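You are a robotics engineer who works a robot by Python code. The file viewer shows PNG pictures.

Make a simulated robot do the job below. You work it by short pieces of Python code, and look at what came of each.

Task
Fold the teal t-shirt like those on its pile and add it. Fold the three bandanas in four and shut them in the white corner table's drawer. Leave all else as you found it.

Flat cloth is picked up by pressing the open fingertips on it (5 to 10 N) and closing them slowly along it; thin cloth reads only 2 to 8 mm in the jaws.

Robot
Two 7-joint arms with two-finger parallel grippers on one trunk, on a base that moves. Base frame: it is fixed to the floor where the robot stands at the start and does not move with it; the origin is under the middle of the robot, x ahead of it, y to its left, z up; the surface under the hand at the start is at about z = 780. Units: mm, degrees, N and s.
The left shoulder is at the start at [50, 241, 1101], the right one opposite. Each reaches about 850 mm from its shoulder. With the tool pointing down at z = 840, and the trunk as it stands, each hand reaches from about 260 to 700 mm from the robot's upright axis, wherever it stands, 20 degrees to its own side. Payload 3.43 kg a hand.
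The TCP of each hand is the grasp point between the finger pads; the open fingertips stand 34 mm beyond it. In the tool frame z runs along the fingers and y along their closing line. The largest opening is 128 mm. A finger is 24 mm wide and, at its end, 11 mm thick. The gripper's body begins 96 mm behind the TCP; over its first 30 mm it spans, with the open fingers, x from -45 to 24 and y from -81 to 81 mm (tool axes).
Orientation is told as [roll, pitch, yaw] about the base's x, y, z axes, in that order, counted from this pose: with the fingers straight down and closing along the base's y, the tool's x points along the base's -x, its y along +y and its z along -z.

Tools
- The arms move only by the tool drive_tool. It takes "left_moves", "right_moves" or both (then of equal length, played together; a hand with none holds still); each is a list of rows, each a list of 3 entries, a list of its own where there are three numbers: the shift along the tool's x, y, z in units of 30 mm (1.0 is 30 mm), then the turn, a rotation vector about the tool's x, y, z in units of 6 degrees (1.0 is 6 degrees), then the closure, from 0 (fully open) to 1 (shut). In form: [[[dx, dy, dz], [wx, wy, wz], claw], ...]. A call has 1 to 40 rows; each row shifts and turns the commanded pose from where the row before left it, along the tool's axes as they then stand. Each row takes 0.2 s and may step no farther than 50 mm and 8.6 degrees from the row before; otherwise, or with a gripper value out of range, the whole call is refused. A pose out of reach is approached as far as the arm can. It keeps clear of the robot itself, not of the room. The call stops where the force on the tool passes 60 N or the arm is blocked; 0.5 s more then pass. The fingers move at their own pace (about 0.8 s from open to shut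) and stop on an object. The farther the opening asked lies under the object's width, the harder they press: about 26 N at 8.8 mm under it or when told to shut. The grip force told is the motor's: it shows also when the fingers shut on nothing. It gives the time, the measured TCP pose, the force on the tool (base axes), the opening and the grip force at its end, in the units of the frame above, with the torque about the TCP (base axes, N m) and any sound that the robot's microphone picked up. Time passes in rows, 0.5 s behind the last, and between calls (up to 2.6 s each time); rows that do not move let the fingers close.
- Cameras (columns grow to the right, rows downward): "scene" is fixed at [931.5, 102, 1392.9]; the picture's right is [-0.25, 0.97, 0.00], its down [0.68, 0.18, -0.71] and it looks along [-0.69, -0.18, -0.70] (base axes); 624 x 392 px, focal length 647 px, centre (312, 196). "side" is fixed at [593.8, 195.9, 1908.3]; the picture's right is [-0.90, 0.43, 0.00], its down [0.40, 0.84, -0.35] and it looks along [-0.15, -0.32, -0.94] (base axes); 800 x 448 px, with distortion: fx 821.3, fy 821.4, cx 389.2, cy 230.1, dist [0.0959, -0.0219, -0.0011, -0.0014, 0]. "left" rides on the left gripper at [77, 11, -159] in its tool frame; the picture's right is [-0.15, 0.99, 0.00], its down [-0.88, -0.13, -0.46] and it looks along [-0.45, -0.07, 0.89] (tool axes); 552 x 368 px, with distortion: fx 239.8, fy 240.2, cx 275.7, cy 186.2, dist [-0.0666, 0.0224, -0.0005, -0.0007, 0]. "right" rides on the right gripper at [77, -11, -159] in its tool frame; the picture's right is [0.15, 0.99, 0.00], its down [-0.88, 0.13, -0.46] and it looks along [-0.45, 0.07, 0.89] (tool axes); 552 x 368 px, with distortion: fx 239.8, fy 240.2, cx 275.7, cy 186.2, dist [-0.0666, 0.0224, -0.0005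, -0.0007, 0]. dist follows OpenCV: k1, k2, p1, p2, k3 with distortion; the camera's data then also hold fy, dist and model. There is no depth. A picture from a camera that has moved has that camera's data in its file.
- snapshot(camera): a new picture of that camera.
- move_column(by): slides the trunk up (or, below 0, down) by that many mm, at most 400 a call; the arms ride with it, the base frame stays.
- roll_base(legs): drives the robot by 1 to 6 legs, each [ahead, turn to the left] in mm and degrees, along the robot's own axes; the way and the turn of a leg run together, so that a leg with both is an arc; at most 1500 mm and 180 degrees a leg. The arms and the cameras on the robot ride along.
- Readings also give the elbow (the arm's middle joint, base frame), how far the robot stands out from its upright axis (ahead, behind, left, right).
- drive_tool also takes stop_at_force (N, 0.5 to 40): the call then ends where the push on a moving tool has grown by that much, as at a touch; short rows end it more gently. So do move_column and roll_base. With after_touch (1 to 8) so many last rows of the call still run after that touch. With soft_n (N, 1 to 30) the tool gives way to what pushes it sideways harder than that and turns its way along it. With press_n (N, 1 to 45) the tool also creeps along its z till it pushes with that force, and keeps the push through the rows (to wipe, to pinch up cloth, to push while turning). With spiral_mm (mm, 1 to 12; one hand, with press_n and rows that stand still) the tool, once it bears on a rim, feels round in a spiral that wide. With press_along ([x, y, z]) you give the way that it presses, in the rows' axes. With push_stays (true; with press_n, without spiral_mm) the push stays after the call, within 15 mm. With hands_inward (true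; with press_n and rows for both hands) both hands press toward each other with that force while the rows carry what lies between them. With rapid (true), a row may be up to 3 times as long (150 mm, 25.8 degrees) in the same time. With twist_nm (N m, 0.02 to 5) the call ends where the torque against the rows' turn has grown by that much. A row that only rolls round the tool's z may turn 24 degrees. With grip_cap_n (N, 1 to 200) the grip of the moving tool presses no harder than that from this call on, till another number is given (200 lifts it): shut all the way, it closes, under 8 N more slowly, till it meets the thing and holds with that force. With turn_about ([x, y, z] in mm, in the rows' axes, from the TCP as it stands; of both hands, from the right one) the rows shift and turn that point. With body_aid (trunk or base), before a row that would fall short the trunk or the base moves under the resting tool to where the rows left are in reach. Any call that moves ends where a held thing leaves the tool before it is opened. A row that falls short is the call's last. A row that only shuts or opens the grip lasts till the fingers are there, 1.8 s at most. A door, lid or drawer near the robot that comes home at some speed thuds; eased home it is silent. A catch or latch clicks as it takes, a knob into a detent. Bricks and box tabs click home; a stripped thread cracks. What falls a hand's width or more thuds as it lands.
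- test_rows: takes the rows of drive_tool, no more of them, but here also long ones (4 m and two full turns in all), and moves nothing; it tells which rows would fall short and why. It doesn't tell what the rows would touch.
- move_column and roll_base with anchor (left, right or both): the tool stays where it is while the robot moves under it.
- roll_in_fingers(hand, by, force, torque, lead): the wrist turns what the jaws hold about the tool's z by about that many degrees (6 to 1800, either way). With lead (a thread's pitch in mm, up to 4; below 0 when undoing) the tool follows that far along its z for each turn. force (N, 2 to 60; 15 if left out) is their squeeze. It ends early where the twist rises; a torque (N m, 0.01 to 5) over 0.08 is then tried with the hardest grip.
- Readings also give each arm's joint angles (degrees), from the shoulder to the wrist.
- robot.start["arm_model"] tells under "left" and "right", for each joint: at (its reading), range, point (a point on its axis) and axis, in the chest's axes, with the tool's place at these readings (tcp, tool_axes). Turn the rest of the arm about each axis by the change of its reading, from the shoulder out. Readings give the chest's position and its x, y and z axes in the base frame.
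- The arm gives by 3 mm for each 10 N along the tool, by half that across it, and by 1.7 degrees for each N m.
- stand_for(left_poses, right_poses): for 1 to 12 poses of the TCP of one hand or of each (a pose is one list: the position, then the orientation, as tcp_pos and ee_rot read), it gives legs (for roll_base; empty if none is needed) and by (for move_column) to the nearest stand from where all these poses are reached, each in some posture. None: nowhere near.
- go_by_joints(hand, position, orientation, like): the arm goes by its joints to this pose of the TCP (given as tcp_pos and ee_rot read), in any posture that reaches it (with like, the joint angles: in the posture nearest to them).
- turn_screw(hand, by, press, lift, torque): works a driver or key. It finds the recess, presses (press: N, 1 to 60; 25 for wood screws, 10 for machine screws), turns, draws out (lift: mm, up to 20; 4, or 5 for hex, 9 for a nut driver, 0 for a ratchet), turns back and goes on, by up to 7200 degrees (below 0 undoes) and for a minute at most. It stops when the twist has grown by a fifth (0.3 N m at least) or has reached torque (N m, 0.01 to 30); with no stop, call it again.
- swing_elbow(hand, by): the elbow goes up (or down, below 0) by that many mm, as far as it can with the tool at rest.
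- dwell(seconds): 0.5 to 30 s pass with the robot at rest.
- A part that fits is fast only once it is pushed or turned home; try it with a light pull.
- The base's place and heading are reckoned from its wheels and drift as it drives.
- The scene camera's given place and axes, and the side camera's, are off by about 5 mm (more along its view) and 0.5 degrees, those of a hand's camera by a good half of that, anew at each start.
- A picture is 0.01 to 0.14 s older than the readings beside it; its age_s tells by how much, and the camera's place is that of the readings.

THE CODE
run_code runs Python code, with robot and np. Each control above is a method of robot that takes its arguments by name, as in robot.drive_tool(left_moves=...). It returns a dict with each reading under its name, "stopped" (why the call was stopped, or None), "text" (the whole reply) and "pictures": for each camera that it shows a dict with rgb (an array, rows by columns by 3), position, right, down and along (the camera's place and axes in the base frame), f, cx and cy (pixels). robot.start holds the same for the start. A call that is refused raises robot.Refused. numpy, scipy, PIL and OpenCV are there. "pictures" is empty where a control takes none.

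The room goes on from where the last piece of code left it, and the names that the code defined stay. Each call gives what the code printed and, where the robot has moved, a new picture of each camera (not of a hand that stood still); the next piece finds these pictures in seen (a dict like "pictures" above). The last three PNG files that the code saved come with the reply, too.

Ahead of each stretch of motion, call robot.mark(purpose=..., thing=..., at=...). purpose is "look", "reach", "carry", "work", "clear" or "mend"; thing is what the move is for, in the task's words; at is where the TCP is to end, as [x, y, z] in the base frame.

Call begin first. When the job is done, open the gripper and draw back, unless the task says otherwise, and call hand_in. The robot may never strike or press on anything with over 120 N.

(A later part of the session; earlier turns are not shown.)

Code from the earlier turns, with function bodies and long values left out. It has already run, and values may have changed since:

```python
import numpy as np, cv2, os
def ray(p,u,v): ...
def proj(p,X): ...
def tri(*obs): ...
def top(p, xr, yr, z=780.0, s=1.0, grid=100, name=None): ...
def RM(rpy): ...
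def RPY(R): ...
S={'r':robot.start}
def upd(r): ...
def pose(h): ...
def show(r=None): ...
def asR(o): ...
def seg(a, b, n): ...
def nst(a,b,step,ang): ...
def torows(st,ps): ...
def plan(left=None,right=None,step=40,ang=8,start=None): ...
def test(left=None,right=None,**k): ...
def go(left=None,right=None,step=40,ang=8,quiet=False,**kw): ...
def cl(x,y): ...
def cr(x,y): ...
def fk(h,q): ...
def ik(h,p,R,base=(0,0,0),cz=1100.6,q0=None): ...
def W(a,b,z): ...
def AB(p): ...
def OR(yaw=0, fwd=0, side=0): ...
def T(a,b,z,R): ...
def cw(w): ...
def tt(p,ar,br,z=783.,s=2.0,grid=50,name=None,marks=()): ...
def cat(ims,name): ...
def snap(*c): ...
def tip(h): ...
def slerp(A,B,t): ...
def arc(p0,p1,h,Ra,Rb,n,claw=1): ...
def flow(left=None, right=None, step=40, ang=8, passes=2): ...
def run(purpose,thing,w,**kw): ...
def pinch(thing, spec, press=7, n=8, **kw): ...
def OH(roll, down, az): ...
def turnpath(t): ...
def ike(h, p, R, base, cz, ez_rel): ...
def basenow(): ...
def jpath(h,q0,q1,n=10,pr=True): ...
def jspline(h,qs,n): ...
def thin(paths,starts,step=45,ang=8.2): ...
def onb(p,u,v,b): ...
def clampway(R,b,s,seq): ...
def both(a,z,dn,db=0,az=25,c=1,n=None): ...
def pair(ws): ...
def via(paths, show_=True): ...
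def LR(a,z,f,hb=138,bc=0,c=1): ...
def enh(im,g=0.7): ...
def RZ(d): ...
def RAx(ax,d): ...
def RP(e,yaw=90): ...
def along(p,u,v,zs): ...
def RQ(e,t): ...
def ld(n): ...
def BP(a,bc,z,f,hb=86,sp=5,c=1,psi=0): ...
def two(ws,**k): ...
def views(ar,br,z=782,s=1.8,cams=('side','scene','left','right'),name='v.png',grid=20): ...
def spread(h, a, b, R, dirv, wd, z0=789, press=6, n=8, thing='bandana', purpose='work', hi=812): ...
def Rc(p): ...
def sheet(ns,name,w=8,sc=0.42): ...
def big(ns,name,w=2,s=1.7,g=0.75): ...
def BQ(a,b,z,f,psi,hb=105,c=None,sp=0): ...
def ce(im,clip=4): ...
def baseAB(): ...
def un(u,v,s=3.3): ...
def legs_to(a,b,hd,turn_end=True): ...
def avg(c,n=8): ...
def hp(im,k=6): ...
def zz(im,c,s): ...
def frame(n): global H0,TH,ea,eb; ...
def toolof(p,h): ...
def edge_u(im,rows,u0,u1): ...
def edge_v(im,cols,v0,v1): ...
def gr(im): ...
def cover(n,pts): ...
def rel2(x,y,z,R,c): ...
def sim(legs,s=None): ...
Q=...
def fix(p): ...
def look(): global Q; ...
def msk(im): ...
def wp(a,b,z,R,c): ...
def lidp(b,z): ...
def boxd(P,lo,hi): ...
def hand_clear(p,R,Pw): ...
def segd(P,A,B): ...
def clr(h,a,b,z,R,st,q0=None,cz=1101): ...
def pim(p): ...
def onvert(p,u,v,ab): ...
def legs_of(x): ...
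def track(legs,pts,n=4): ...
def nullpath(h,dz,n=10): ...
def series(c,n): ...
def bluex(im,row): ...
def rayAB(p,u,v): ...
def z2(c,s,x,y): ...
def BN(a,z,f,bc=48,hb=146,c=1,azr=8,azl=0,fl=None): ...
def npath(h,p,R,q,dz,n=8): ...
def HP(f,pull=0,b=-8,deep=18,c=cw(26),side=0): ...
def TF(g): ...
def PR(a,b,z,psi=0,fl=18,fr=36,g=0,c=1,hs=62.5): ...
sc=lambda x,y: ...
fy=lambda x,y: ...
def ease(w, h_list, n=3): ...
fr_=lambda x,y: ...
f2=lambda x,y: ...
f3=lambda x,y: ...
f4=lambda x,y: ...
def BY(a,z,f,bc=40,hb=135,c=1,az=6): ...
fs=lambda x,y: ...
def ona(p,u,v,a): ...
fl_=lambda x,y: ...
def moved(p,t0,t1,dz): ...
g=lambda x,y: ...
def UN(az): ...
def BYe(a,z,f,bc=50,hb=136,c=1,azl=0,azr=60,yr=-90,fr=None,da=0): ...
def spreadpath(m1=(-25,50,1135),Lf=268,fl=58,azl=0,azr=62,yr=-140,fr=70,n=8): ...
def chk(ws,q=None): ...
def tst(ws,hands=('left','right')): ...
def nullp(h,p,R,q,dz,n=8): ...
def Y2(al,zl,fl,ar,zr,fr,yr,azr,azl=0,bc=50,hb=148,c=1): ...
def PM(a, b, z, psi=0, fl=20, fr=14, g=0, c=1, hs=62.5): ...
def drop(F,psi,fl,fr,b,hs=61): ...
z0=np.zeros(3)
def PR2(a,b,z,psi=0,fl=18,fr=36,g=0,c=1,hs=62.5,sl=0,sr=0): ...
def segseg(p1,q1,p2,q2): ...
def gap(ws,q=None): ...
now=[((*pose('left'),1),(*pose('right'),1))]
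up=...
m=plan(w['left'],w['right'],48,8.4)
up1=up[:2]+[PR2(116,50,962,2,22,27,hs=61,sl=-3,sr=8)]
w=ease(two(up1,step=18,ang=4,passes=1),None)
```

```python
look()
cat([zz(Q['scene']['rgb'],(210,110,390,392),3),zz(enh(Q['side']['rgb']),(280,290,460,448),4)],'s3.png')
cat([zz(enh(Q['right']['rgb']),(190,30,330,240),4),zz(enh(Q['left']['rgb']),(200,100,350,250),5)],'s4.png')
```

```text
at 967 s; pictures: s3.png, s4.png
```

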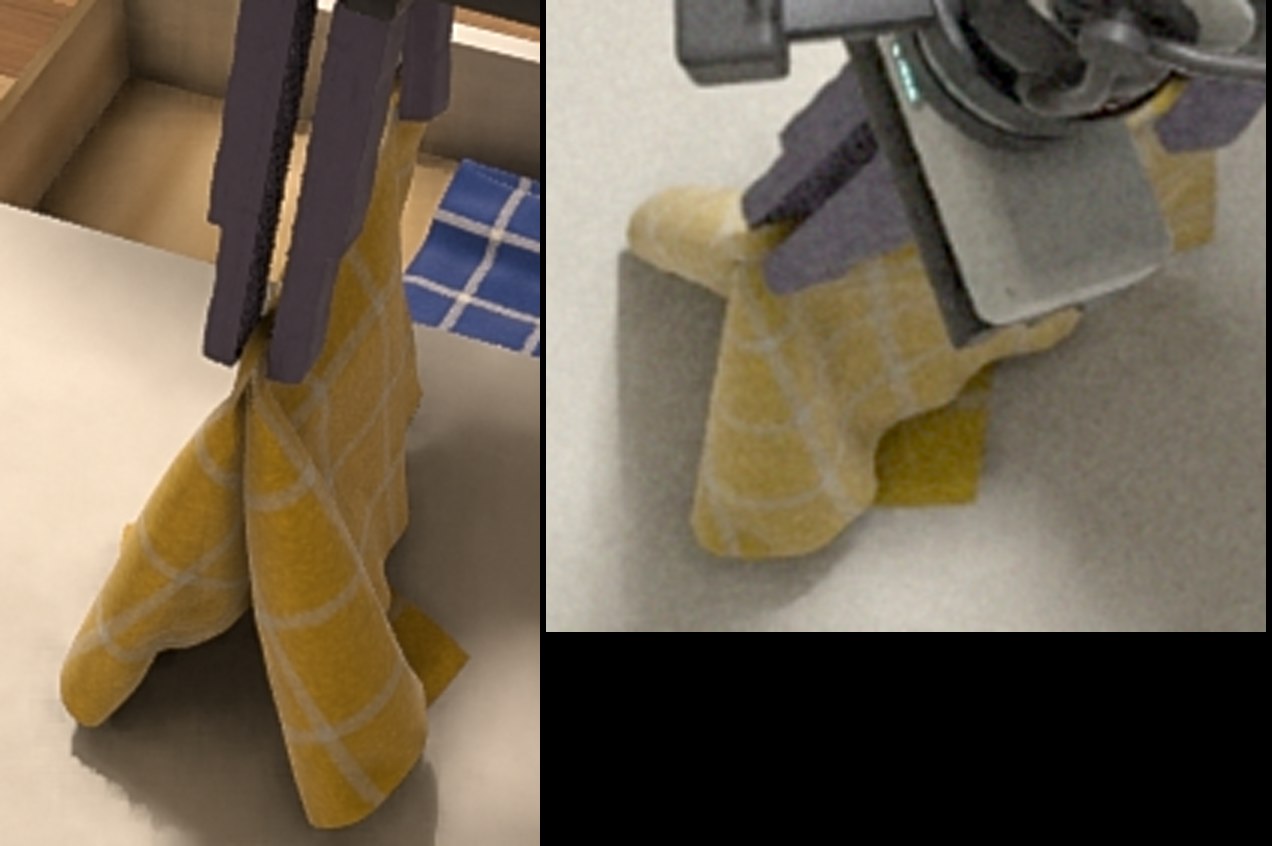

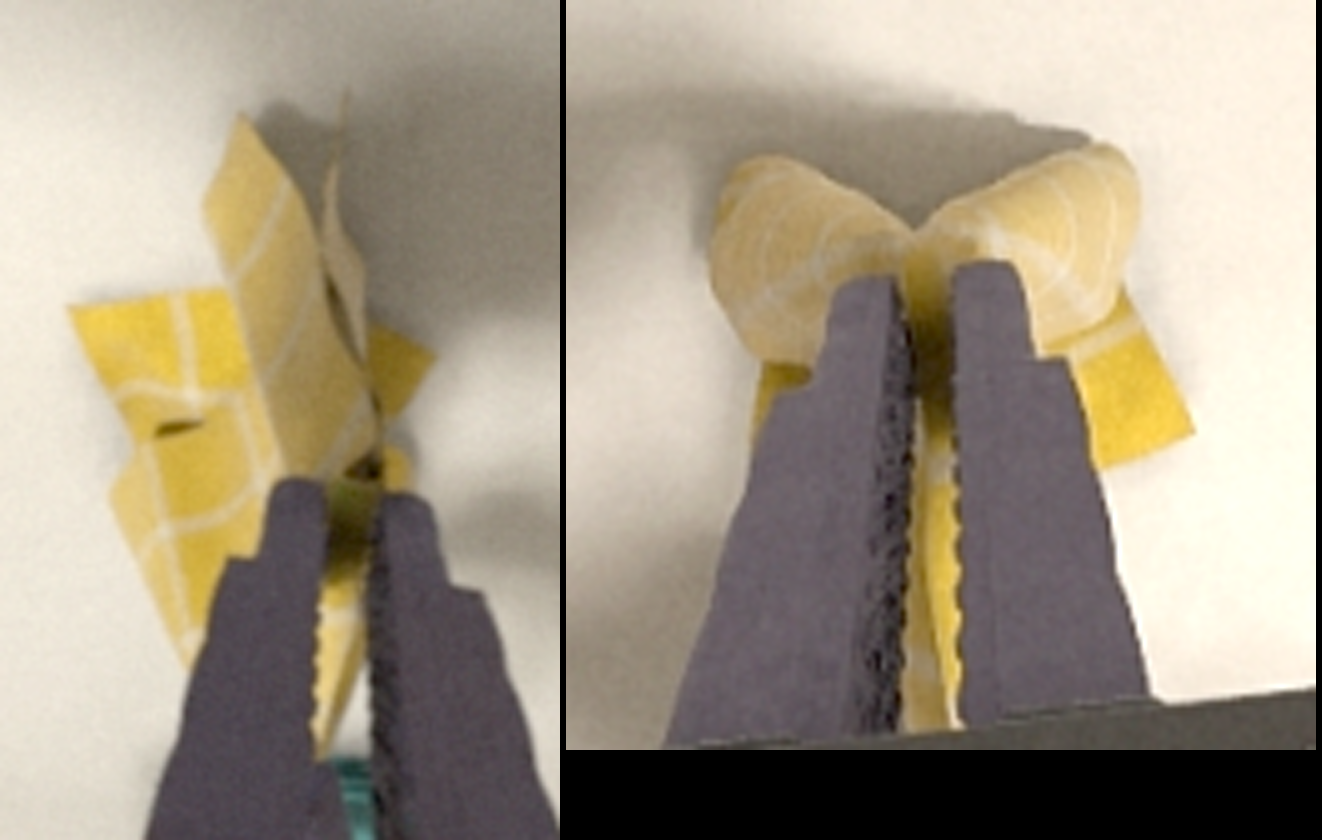

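```python
def PT(al,b,zl,s,fl=22,fr=27,L=121,psi=0,sl=-3,sr=6,cr=1,deep=0,slide=0):
    # ridge sloped by s degrees (near end down), left tip at (al,b,zl)
    u=np.array([np.cos(np.radians(psi)),np.sin(np.radians(psi)),0]);d=u*np.cos(np.radians(s))+np.array([0,0,np.sin(np.radians(s))]);nn=u*np.sin(np.radians(s))-np.array([0,0,np.cos(np.radians(s))])
    tl=np.array([al,b,zl]);tr=tl-(L-slide)*d+deep*nn
    Rl=RZ(psi)@TF(s)@OR(-180,fl,sl);Rr=RZ(psi)@TF(s)@OR(0,fr,sr)
    return wp(*tl,Rl,1),wp(*tr,Rr,cr)
tl_=[PT(175,48,990,14,fl=20,fr=26),PT(168,44,1025,32,fl=16,fr=24,sr=3),PT(158,40,1055,55,fl=12,fr=20,sl=0,sr=0)]
gap([((*pose('left'),1),(*pose('right'),1))]+tl_);chk(tl_);print(tst(tl_))
```

```text
[177.  50. 955.] forearm gap 121 wrist gap 150
[175.  48. 990.] forearm gap 132 wrist gap 152
[ 168.   44. 1025.] forearm gap 147 wrist gap 159
[ 158.   40. 1055.] forearm gap 137 wrist gap 157
 l [175.  48. 990.] e0 [  99   21  -84   71   71  -78 -129] | r [ 58.  48. 961.] e0 [ 120   -5 -112   83  -98   62  -85] |
 l [ 168.   44. 1025.] e0 [ 100   28  -84   88   57  -74 -117] | r [ 65.  44. 961.] e0 [ 122  -10 -118   92 -118   66  -66] |
 l [ 158.   40. 1055.] e0 [  97   30  -88  104   32  -77 -101] | r [ 89.  40. 956.] e0 [ 117  -19 -129   91 -137   77  -49] |
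every row is in reach
at 967 s; pictures: scene, side
```

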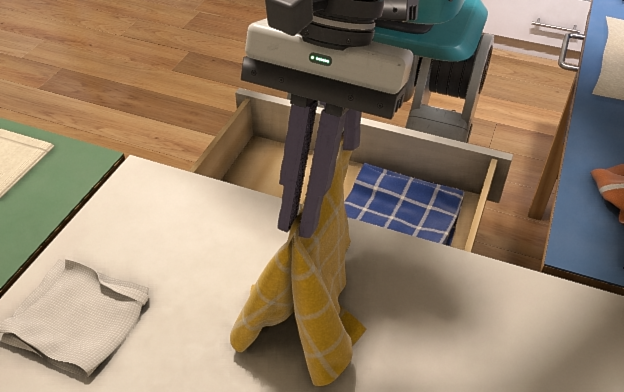

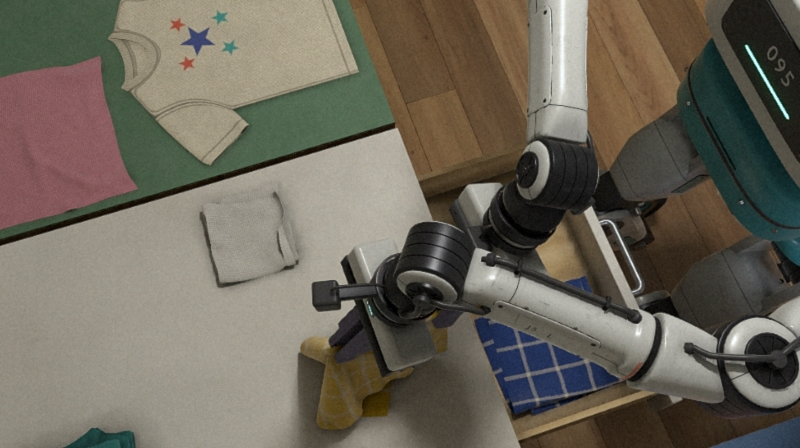

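```python
tl_=[PT(175,46,990,14,fl=20,fr=26),PT(166,38,1025,33,fl=17,fr=24,sr=3),PT(152,28,1055,55,fl=15,fr=22,sl=0,sr=0)]
w=ease(two(tl_,step=16,ang=5,passes=1),None)
r=run('mend','yellow bandana',w)
```

```text
t 970.7 stopped: None base [-136.4, -36.5, -9.2] chest [-138.3, -36.6, 1101.0]
  left [505.5, -53.1, 1066.5] [1.8, 70.0, 172.6] F [-0.1, -0.1, -1.5] w 9.0 gf 25.3 q [99.7, 29.1, -93.0, 105.8, 29.0, -77.0, -93.5] el [244.0, 281.0, 1147.0]
  right [436.0, -42.0, 963.6] [0.2, -76.8, -9.2] F [-1.0, 0.8, 0.7] w 9.9 gf 25.8 q [111.1, -13.1, -124.5, 94.5, -145.2, 84.0, -51.9] el [165.0, -243.0, 1198.0]
  > left joints allow a turn about the tool's z of: [120.0, -220.0]
  > right joints allow a turn about the tool's z of: [240.0, -20.0]
  > stops so far: 1
tips [ 151.7   28.  1054.9] [ 82.5  27.9 955.8]
at 971 s; pictures: scene, right, left, side
```

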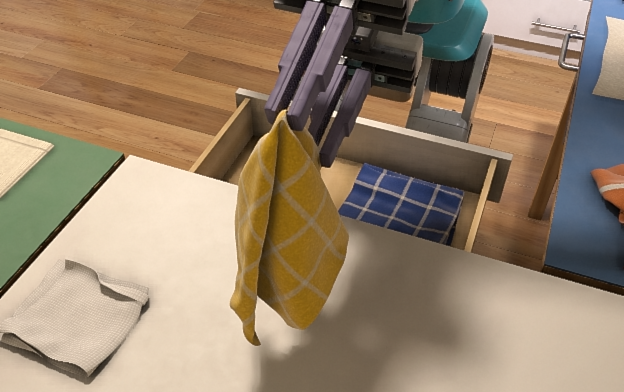

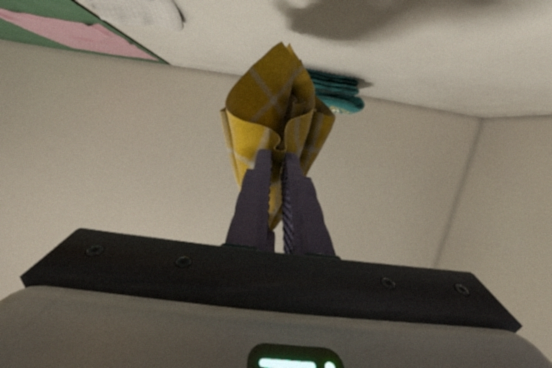

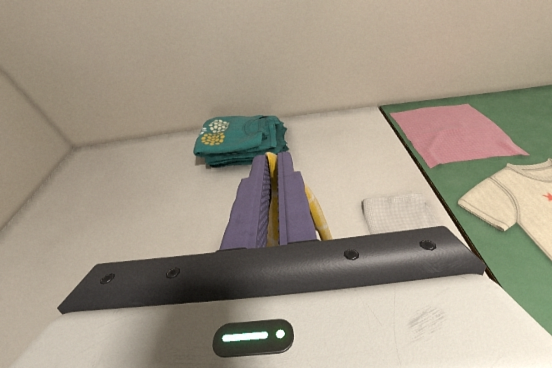

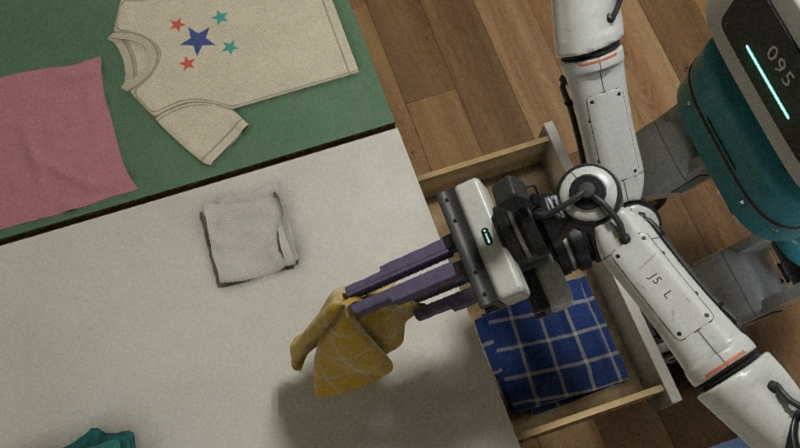

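```python
look();Ra=avg('right',6)
cat([zz(Q['scene']['rgb'],(210,90,390,360),3),zz(enh(Q['side']['rgb']),(275,260,455,420),5)],'s1.png')
cat([zz(enh(Ra['rgb'],0.55),(205,30,355,240),5),zz(hp(enh(Ra['rgb'],0.55),3),(205,30,355,240),5)],'s2.png')
```

```text
right noise 4.732766205888199
at 971 s; pictures: s1.png, s2.png
```

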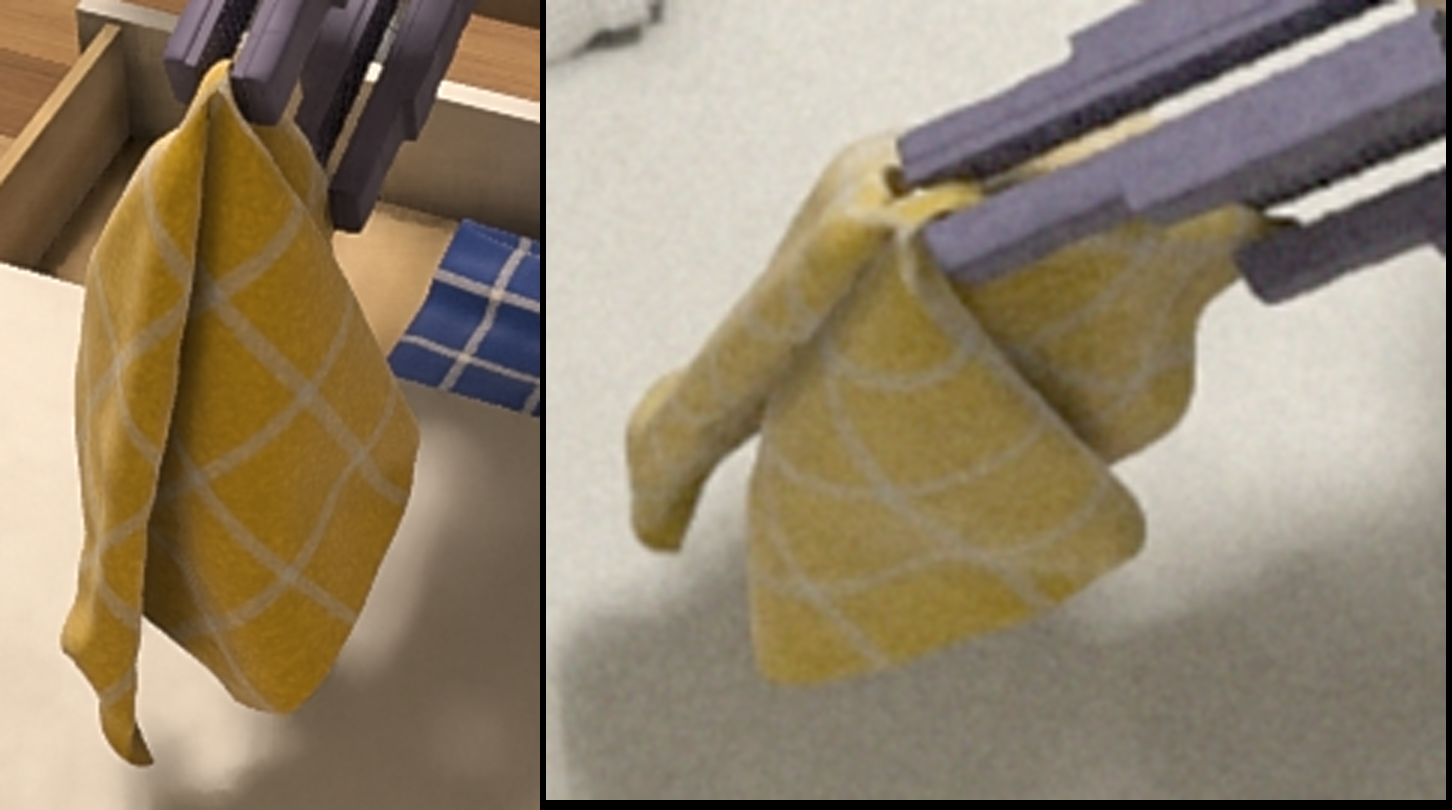

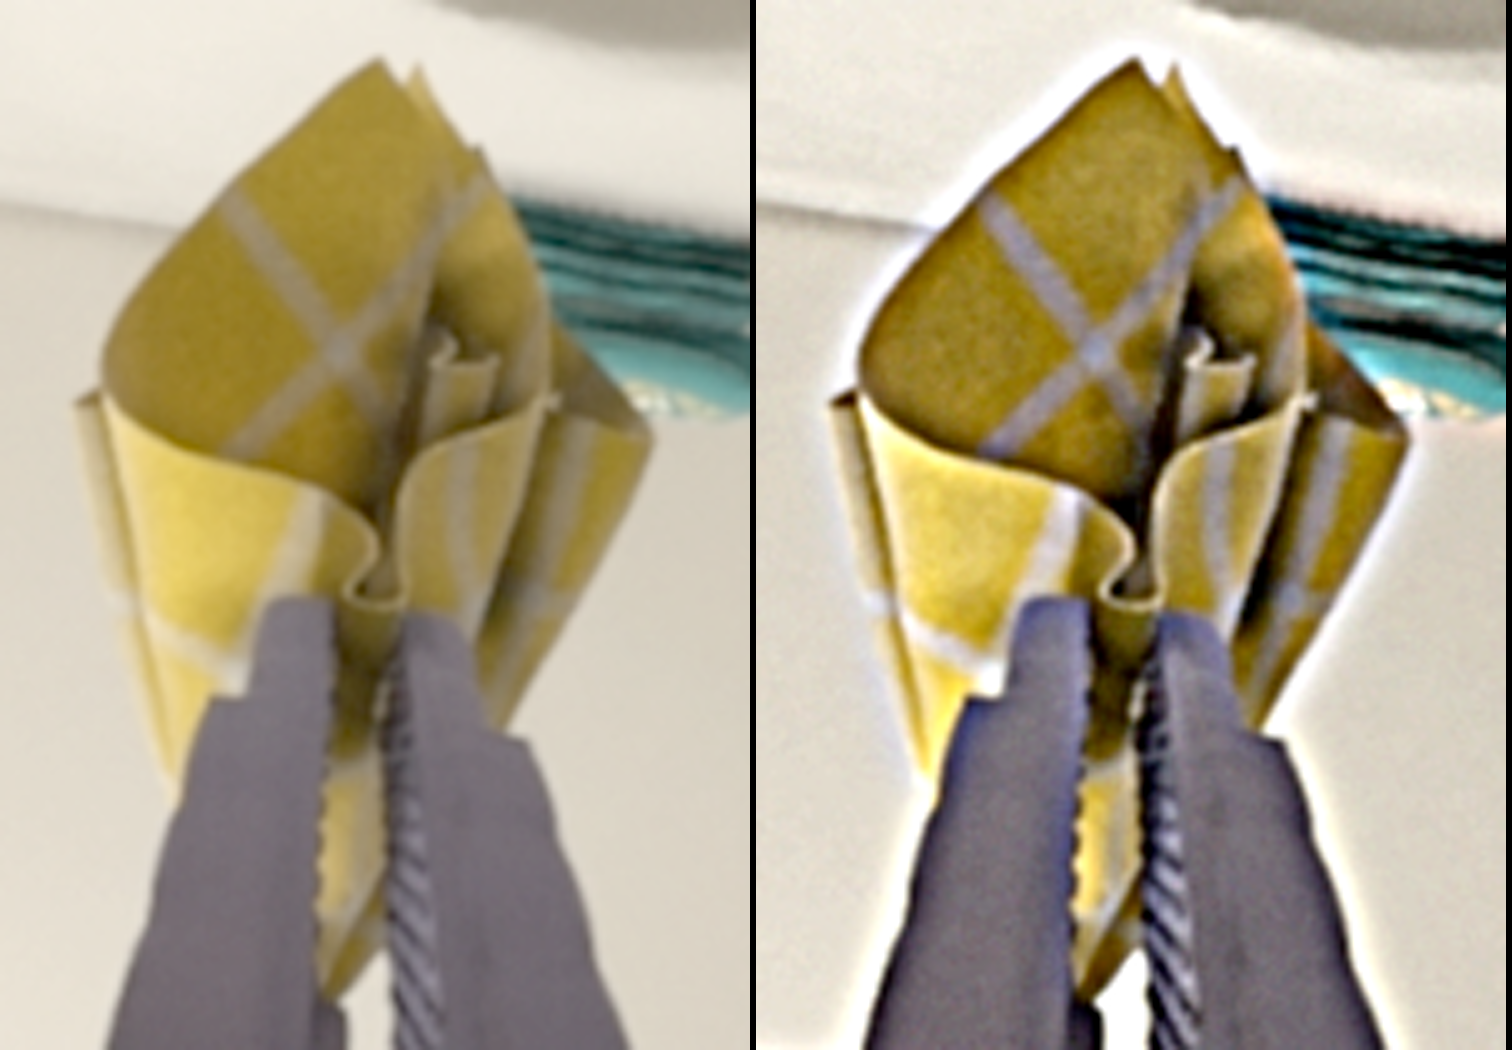

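```python
def sph(p,u,v,c,Rr):
    o,d=rayAB(p,u,v);d=d/np.linalg.norm(d);oc=o-np.array(c);b_=oc@d;D=b_*b_-(oc@oc-Rr*Rr)
    if D<0: return ('miss',(o-b_*d).round())
    return [(o+d*(-b_+s*np.sqrt(D))).round().tolist() for s in(-1,1)]
tl=tip('left');c=(205,30)
for n_,(x,y),Rr in (('ruffle',(460,352),165),('ruffle',(460,352),150),('T edge mid',(375,605),152),('cornerR',(381,57),225),('corner2',(420,65),225),('corner3',(482,148),225),('wingL',(650,432),155),('wingR',(78,403),155)):
    print(n_,sph(Ra,*z2(c,5,x,y),tl,Rr))
c1=(210,90);c2=(275,260)
for n_,s_,d_ in (('Bm left corner',(280,712),(770-546,683)),('Bm right corner',(150,763),(678-546,550)),('wingL',(419,435),(1143-546,530))):
    X,e=tri((Q['scene'],*z2(c1,3,*s_)),(Q['side'],*z2(c2,5,*d_)));print(n_,AB(X).round(),np.round(e,1),np.linalg.norm(AB(X)-tl).round(), (proj(Ra,X)[0]-c)*5)
```

```text
ruffle [[100.0, 39.0, 899.0], [162.0, 46.0, 891.0]]
ruffle ('miss', array([131.,  43., 895.]))
T edge mid [[51.0, 27.0, 941.0], [270.0, 43.0, 961.0]]
cornerR [[7.0, 17.0, 883.0], [169.0, 19.0, 831.0]]
corner2 [[7.0, 21.0, 883.0], [170.0, 28.0, 831.0]]
corner3 [[-4.0, 27.0, 893.0], [203.0, 48.0, 837.0]]
wingL ('miss', array([125.,  83., 905.]))
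wingR [[110.0, -29.0, 917.0], [160.0, -38.0, 915.0]]
Bm left corner [221.  84. 876.] [1.6 1.6] 200.0 [575.1 337.4]
Bm right corner [235.  41. 843.] [4.3 4.3] 228.0 [433.2 194.5]
wingL [123.  90. 909.] [7.2 7.2] 161.0 [677.4 455.3]
at 971 s; pictures: none, as the robot has not moved
```

```python
def PG(al,bl,zl,s,psi,fl,fr,g=0,L=119,cl=1,cr=1,gl=None):
    u=np.array([np.cos(np.radians(psi)),np.sin(np.radians(psi)),0]);d=u*np.cos(np.radians(s))+np.array([0,0,np.sin(np.radians(s))])
    tl=np.array([al,bl,zl]);tr=tl-L*d
    return wp(*tl,TF(g if gl is None else gl)@RZ(psi)@OR(-180,fl),cl),wp(*tr,TF(g)@RZ(psi)@OR(0,fr),cr)
un=[PG(155,65,1045,27,22,38,46,6),PG(150,115,1022,0,50,10,22,16),PG(140,140,1015,-10,68,0,16,22)]
dn=[PG(132,130,980,-15,70,-3,14,22),PG(112,80,915,-20,72,-8,12,22),PG(98,35,850,-28,72,-14,10,22)]
gap([((*pose('left'),1),(*pose('right'),1))]+un+dn);chk(un+dn);print(tst(un+dn))
```

```text
[ 152.   28. 1055.] forearm gap 132 wrist gap 151
[ 155.   65. 1045.] forearm gap 150 wrist gap 155
[ 150.  115. 1022.] forearm gap 171 wrist gap 171
[ 140.  140. 1015.] forearm gap 206 wrist gap 206
[132. 130. 980.] forearm gap 208 wrist gap 208
[112.  80. 915.] forearm gap 212 wrist gap 212
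[ 98.  35. 850.] forearm gap 223 wrist gap 223
 l [ 155.   65. 1045.] e0 [ 102   17  -82   77   56  -94 -102] | r [ 57.  25. 991.] e0 [ 124    7 -115  102 -117   53  -91] |
 l [ 150.  115. 1022.] e0 [100  17 -74  58  67 -99 -92] | r [  74.   24. 1022.] e0 [ 122    7 -107   78  -79   58 -160] |
 l [ 140.  140. 1015.] e0 [ 96  26 -68  65  71 -97 -76] | r [  96.   31. 1036.] e43 [ 117    5 -100   78  -90   65 -170] |
 l [132. 130. 980.] e0 [ 92  28 -67  70  72 -95 -72] | r [  93.   22. 1011.] e45 [ 117    6 -103   80  -90   63 -170] |
 l [112.  80. 915.] e0 [ 84  28 -67  78  71 -89 -64] | r [ 77. -26. 956.] e35 [ 118   11 -112   89  -90   57 -170] |
 l [ 98.  35. 850.] e0 [ 76  27 -68  80  71 -81 -62] | r [ 66. -65. 906.] e22 [ 119   14 -120   94  -90   51 -170] |
right hand would fall short: row 3, 4, 5, 6 (row 3: joint 7 at its end (1 is at the shoulder); short by 14.0 mm and 10.0 degrees)
at 971 s; pictures: scene, side
```

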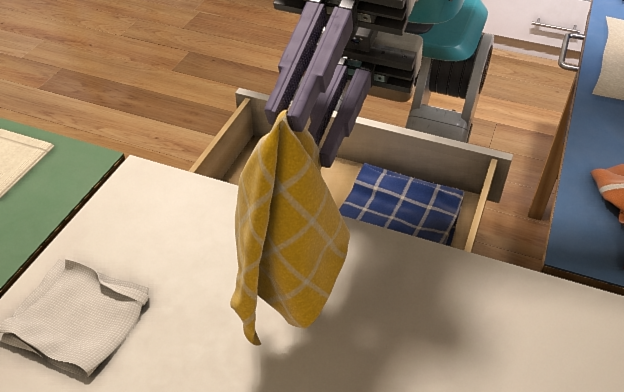

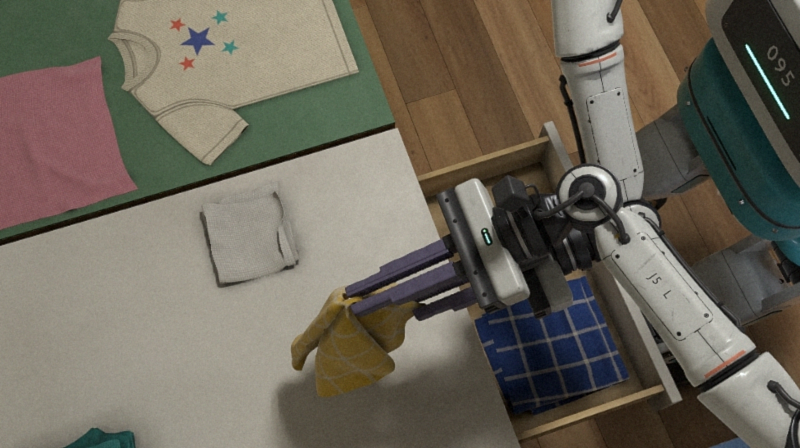

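```python
def PG(al,bl,zl,s,psi,fl,fr,g=0,L=119,cl=1,cr=1,gl=None,pr=None):
    u=np.array([np.cos(np.radians(psi)),np.sin(np.radians(psi)),0]);d=u*np.cos(np.radians(s))+np.array([0,0,np.sin(np.radians(s))])
    tl=np.array([al,bl,zl]);tr=tl-L*d
    return wp(*tl,TF(g if gl is None else gl)@RZ(psi)@OR(-180,fl),cl),wp(*tr,TF(g)@RZ(psi if pr is None else pr)@OR(0,fr),cr)
un=[PG(155,65,1045,27,22,38,44,6,pr=20),PG(150,112,1024,0,48,10,20,16,pr=40),PG(142,138,1018,-8,64,0,14,22,pr=48,gl=14)]
dn=[PG(134,130,980,-15,67,-3,12,24,pr=50,gl=14),PG(112,80,915,-20,70,-8,10,24,pr=54,gl=14),PG(96,35,850,-28,70,-14,10,24,pr=56,gl=14)]
gap([((*pose('left'),1),(*pose('right'),1))]+un+dn);chk(un+dn);tx=tst(un+dn);print(tx)
if 'every row' in tx:
    w=ease(two(un,step=18,ang=5.5,passes=1),None)
    r=run('mend','yellow bandana',w)
```

```text
[ 152.   28. 1055.] forearm gap 132 wrist gap 151
[ 155.   65. 1045.] forearm gap 139 wrist gap 146
[ 150.  112. 1024.] forearm gap 160 wrist gap 162
[ 142.  138. 1018.] forearm gap 193 wrist gap 200
[134. 130. 980.] forearm gap 202 wrist gap 205
[112.  80. 915.] forearm gap 215 wrist gap 215
[ 96.  35. 850.] forearm gap 237 wrist gap 237
 l [ 155.   65. 1045.] e0 [ 102   17  -82   77   56  -94 -102] | r [ 57.  25. 991.] e0 [ 120    8 -110   99 -115   59  -95] |
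 l [ 150.  112. 1024.] e0 [100  17 -74  58  68 -99 -94] | r [  70.   24. 1024.] e0 [ 120    5 -104   77  -84   64 -147] |
 l [ 142.  138. 1018.] e0 [ 100   17  -69   47   73 -102  -89] | r [  90.   32. 1035.] e0 [ 119    0 -103   67  -83   68 -161] |
 l [134. 130. 980.] e0 [  95   21  -68   54   75 -100  -83] | r [  89.   24. 1011.] e0 [ 118    1 -105   71  -85   66 -160] |
 l [112.  80. 915.] e0 [ 86  22 -67  64  76 -94 -72] | r [ 74. -25. 956.] e0 [ 116    9 -109   84  -89   62 -159] |
 l [ 96.  35. 850.] e0 [ 78  21 -67  67  76 -87 -70] | r [ 60. -64. 906.] e0 [ 114   16 -113   94  -96   57 -155] |
every row is in reach
t 975.5 stopped: None base [-136.4, -36.5, -9.2] chest [-138.3, -36.5, 1100.4]
  left [537.1, 53.0, 1051.8] [12.7, 6.5, -124.7] F [-0.4, -1.1, 0.5] w 8.6 gf 26.2 q [101.3, 17.5, -72.1, 47.1, 75.9, -100.6, -88.4] el [252.0, 221.0, 1166.0]
  right [457.8, -46.9, 1062.9] [-18.8, -28.0, 45.6] F [-1.3, -0.3, -1.3] w 9.9 gf 25.8 q [120.2, -0.6, -104.4, 67.3, -81.7, 66.8, -160.9] el [143.0, -304.0, 1252.0]
  > left joints allow a turn about the tool's z of: [80.0, -260.0]
  > right joints allow a turn about the tool's z of: [350.0, -10.0]
  > stops so far: 1
tips [ 142.2  138.  1018.8] [  89.4   32.4 1034.5]
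at 976 s; pictures: scene, right, left, side
```

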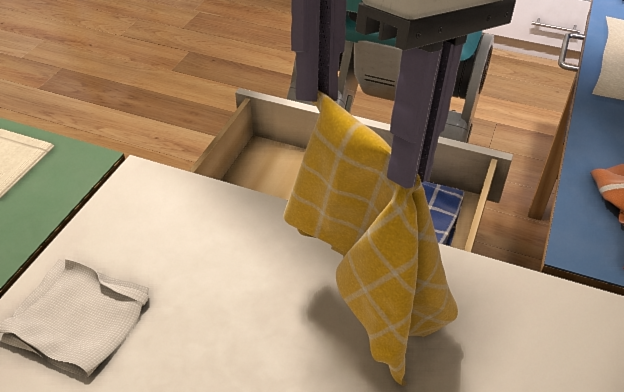

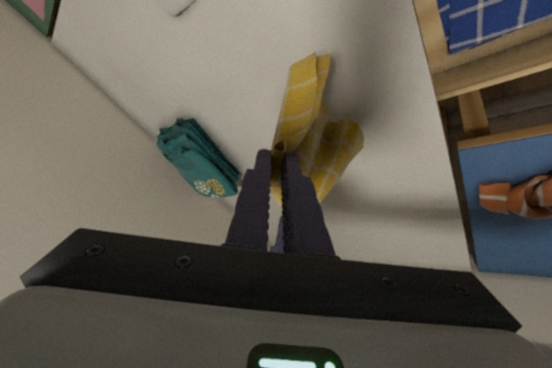

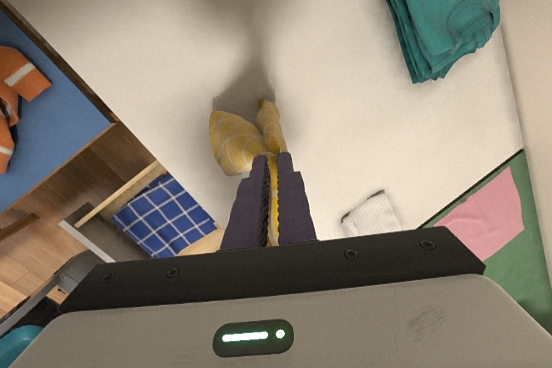

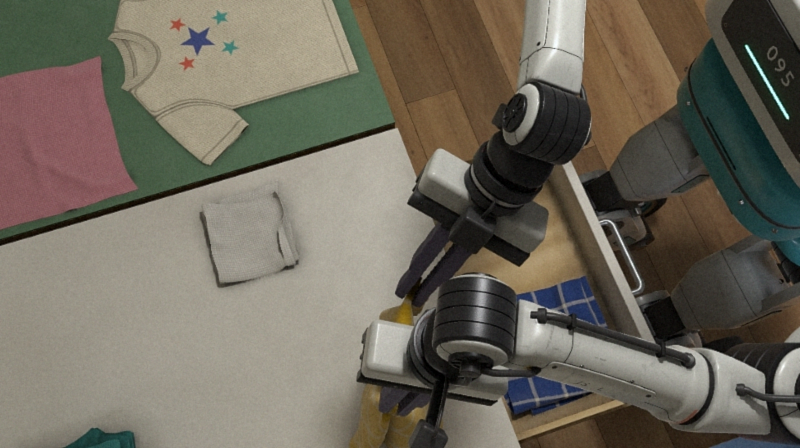

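```python
dn=[PG(138,136,990,-13,66,-2,12,24,pr=50,gl=14),PG(118,90,925,-20,70,-8,10,24,pr=54,gl=14),PG(98,35,862,-28,70,-14,10,24,pr=56,gl=14)]
w=ease(two(dn,step=16,ang=5,passes=1),None)
r=run('mend','yellow bandana',w)
```

```text
t 979.5 stopped: None base [-136.4, -36.5, -9.2] chest [-138.3, -36.5, 1100.3]
  left [481.1, -33.6, 894.9] [13.1, -8.9, -122.1] F [0.8, 0.2, 0.7] w 8.6 gf 25.9 q [81.2, 21.4, -69.1, 66.3, 79.1, -87.2, -69.7] el [254.0, 241.0, 1062.0]
  right [416.5, -136.5, 947.4] [-20.8, -22.6, 52.2] F [0.1, 1.0, 0.2] w 9.9 gf 25.6 q [116.5, 15.6, -114.4, 93.2, -92.6, 56.9, -156.7] el [134.0, -391.0, 1228.0]
  > left joints allow a turn about the tool's z of: [100.0, -270.0]
  > right joints allow a turn about the tool's z of: [330.0, -10.0]
  > stops so far: 1
tips [ 97.7  35.6 862.2] [ 61.9 -63.7 918.1]
at 980 s; pictures: scene, right, left, side
```

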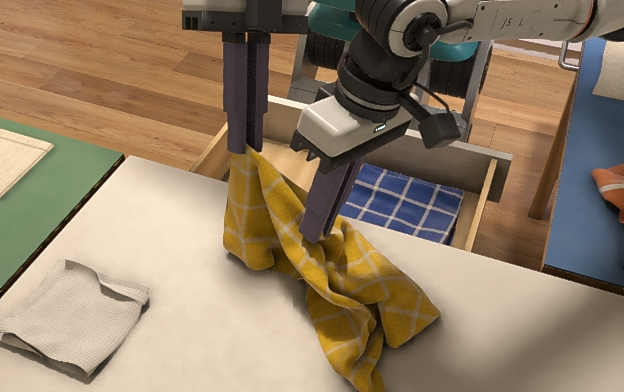

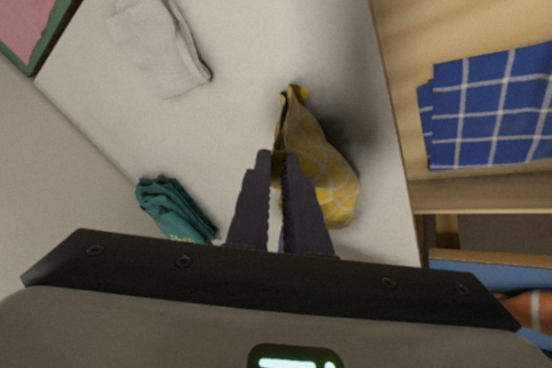

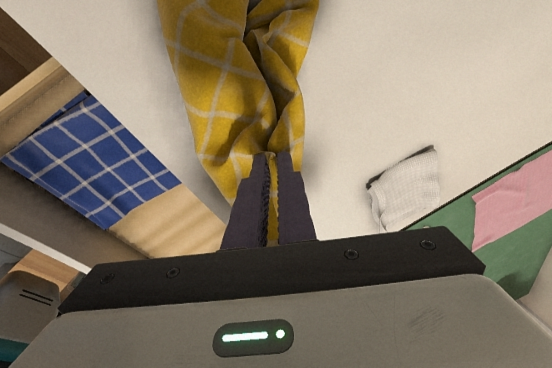

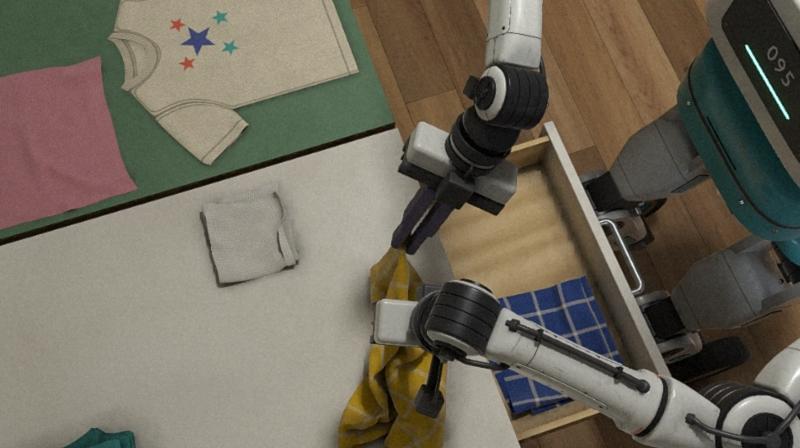

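```python
Rl=pose('left')[1];R1=TF(12)@RZ(70)@OR(-180,-4)
w={'left':[wp(98,35,862,Rl,cw(28))]*3+[wp(100,42,880,Rl,cw(28)),wp(112,75,900,slerp(Rl,R1,.4),cw(30)),wp(126,115,900,slerp(Rl,R1,.8),cw(36)),wp(134,140,890,R1,cw(40)),wp(136,146,884,R1,cw(40))]}
r=run('mend','yellow bandana',w)
look();views((20,280),(20,260),790,2.4,('scene','left'),'s3.png')
```

```text
t 981.9 stopped: None base [-136.4, -36.5, -9.2] chest [-138.3, -36.5, 1099.1]
  left [534.9, 63.8, 917.2] [11.3, -0.1, -119.6] F [0.9, -0.8, -1.0] w 40.3 gf 0.1 q [87.1, 24.4, -72.4, 55.8, 76.6, -90.8, -80.8] el [253.9, 257.0, 1090.0]
  right [416.5, -136.5, 947.5] [-20.9, -22.6, 52.2] F [0.2, 0.3, -0.5] w 9.9 gf 26.0 q [116.6, 15.6, -114.3, 93.2, -92.5, 57.0, -156.8] el [133.0, -392.0, 1228.0]
  > left joints allow a turn about the tool's z of: [90.0, -260.0]
  > stops so far: 1
tips [136.1 145.7 883.9] [ 61.9 -63.8 918.2]
at 982 s; pictures: scene, left, side, s3.png
```

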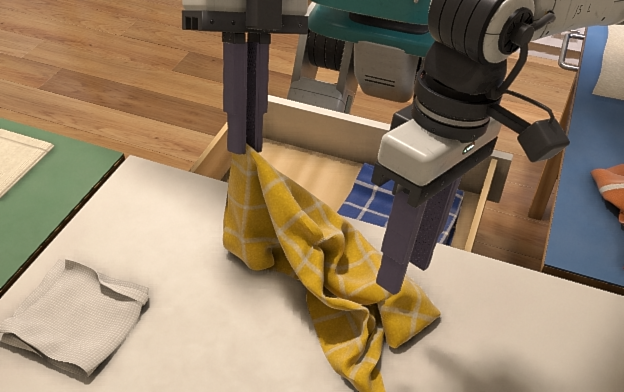

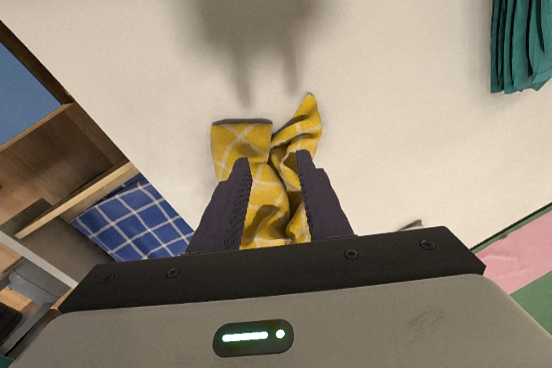

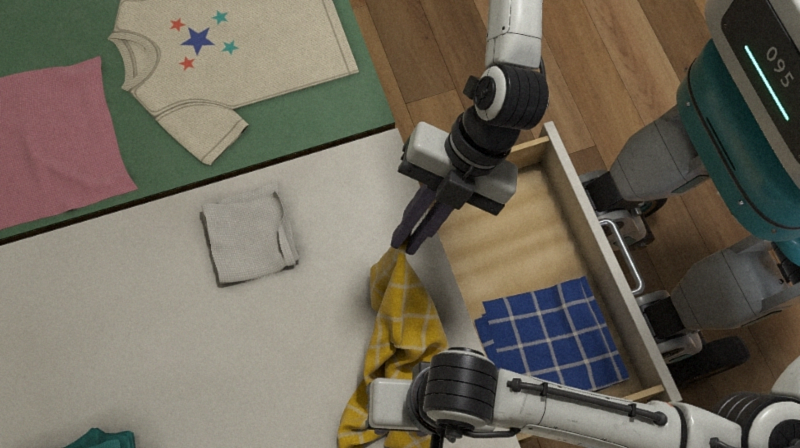

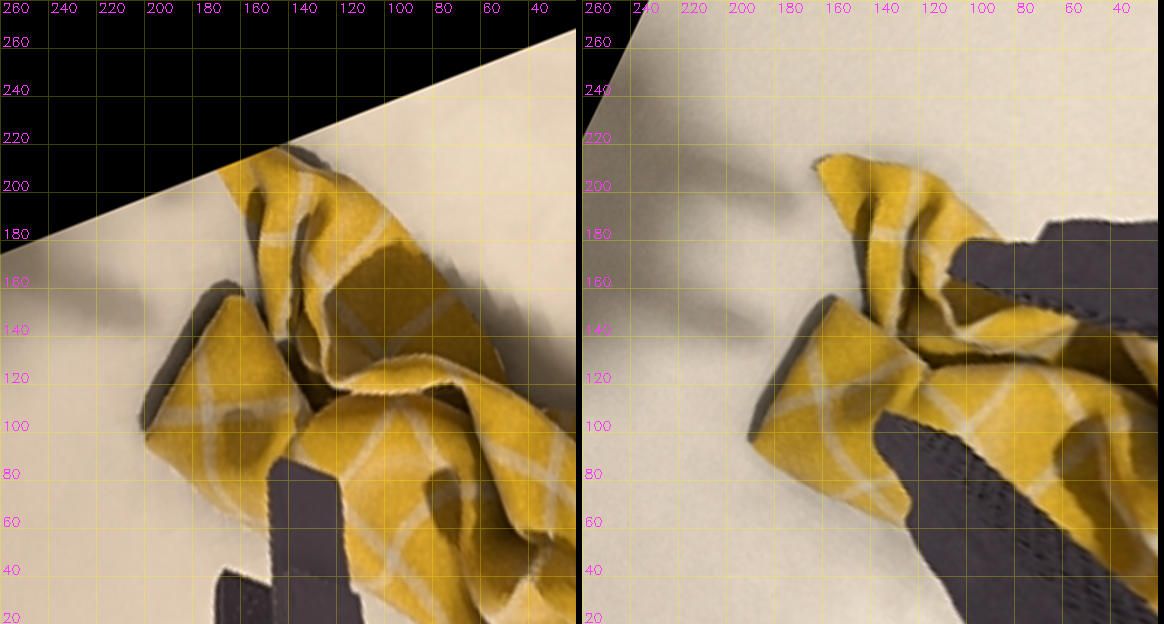

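```python
La=avg('left',4);Sa=fix(avg('scene',4))
cat([zz(La['rgb'],(195,80,345,255),5),zz(enh(Q['side']['rgb']),(325,235,465,448),4)],'s4.png')
cat([zz(Sa['rgb'],(210,135,455,392),4),zz(enh(Q['right']['rgb']),(250,70,380,240),5)],'s1.png')
```

```text
left noise 4.045370382007639
scene noise 0.5336661425815429
at 982 s; pictures: s4.png, s1.png
```

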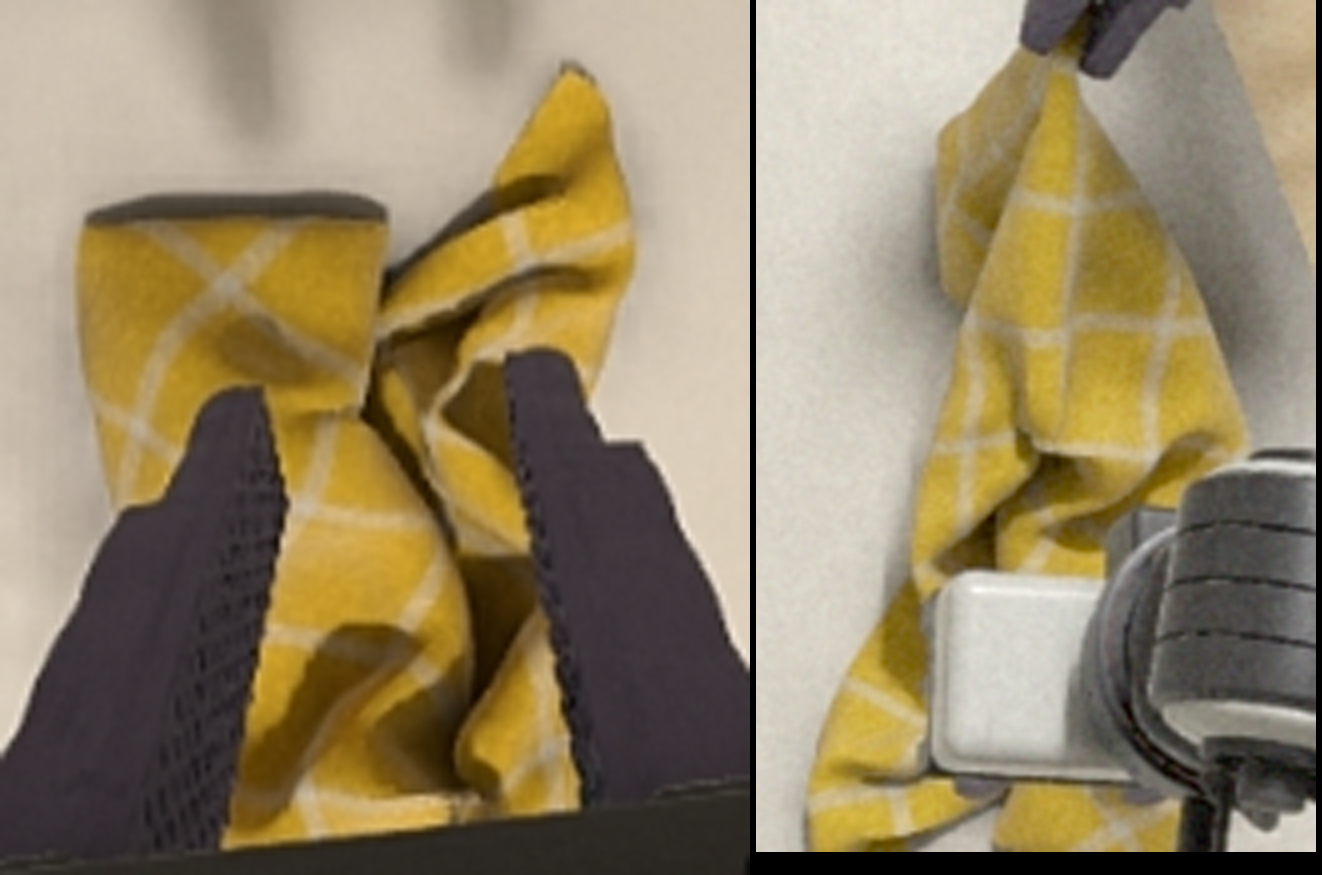

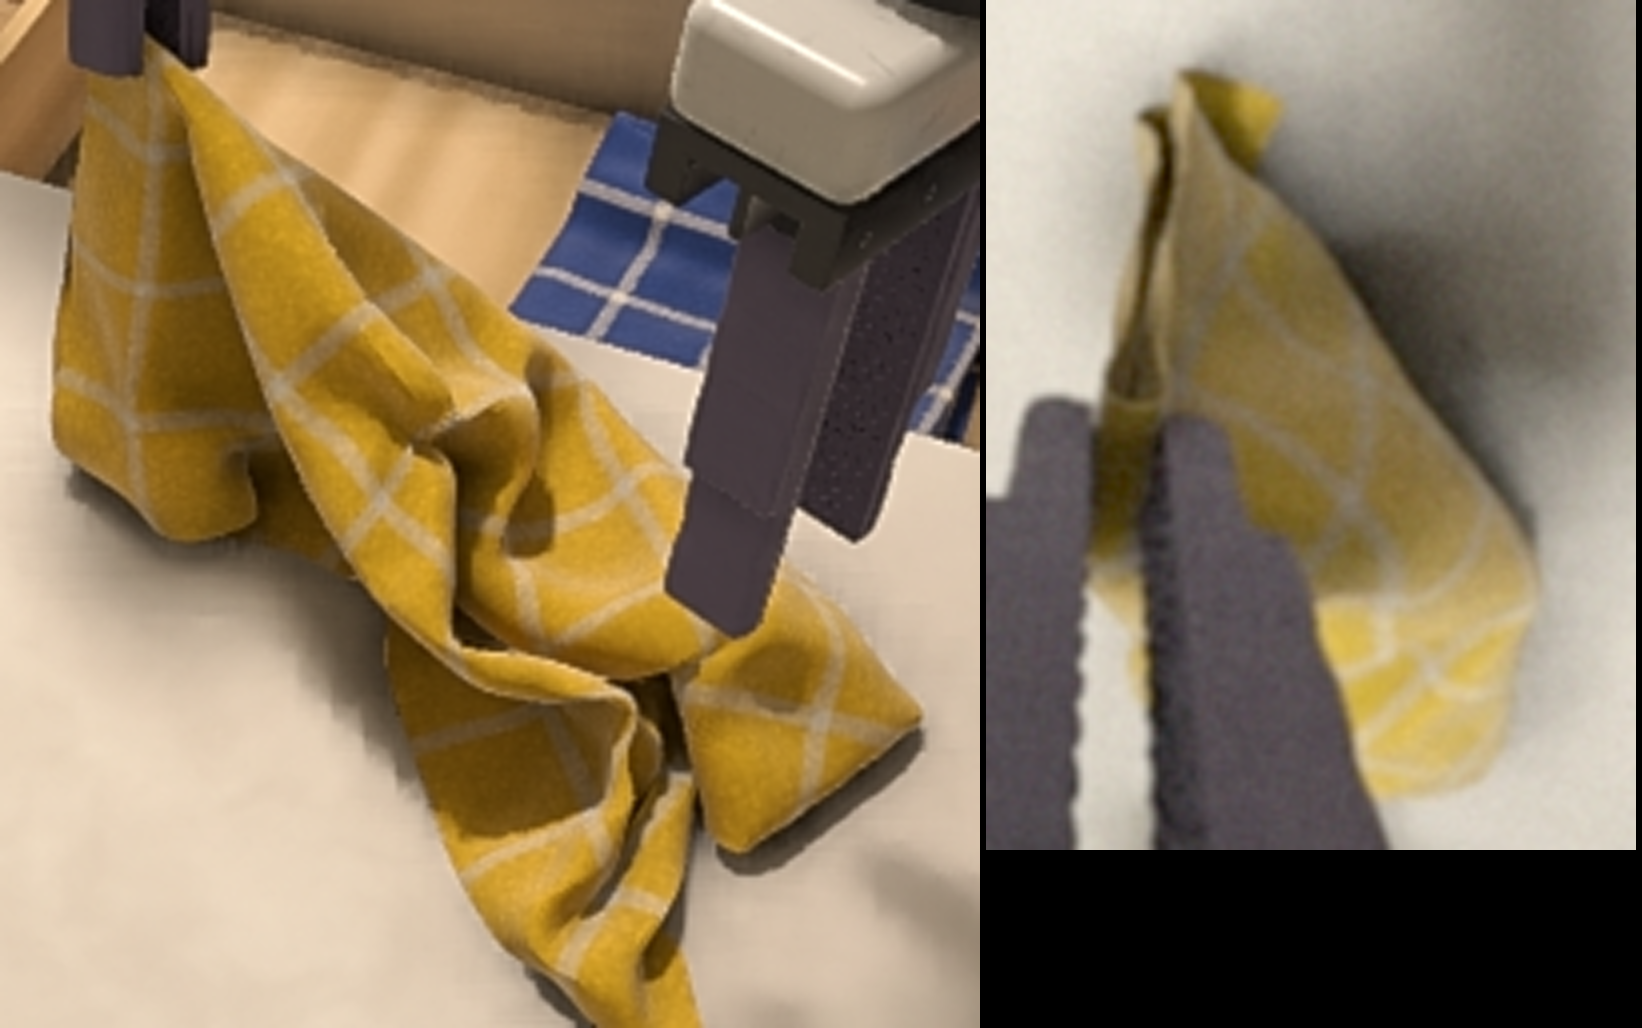

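```python
Rr=pose('right')[1]
w=ease(flow(right=[wp(45,-120,912,Rr,1),wp(28,-180,905,Rr,1)],step=14,passes=0),None)
r=run('mend','yellow bandana',w)
look();views((-30,240),(-220,220),790,1.7,('side','scene'),'s2.png')
cat([zz(Q['left']['rgb'],(195,110,365,275),5),zz(enh(Q['right']['rgb']),(220,50,400,240),4)],'s3.png')
```

```text
t 984.8 stopped: None base [-136.4, -36.5, -9.2] chest [-138.3, -36.5, 1101.0]
  left [534.9, 64.0, 917.0] [11.3, 0.0, -119.5] F [-1.3, -0.2, -0.9] w 40.3 gf 0.1 q [86.9, 24.5, -72.4, 56.0, 76.5, -90.7, -80.7] el [254.0, 257.0, 1091.0]
  right [364.7, -246.9, 935.0] [-20.8, -22.5, 52.6] F [0.7, 1.1, -1.2] w 9.9 gf 26.2 q [120.4, 37.2, -119.9, 111.4, -98.1, 54.4, -160.2] el [69.0, -490.0, 1223.0]
  > right joints allow a turn about the tool's z of: [340.0, -10.0]
  > stops so far: 1
tips [136.1 146.  883.7] [  28.5 -181.   905.6]
at 985 s; pictures: scene, right, side, s2.png, s3.png
```

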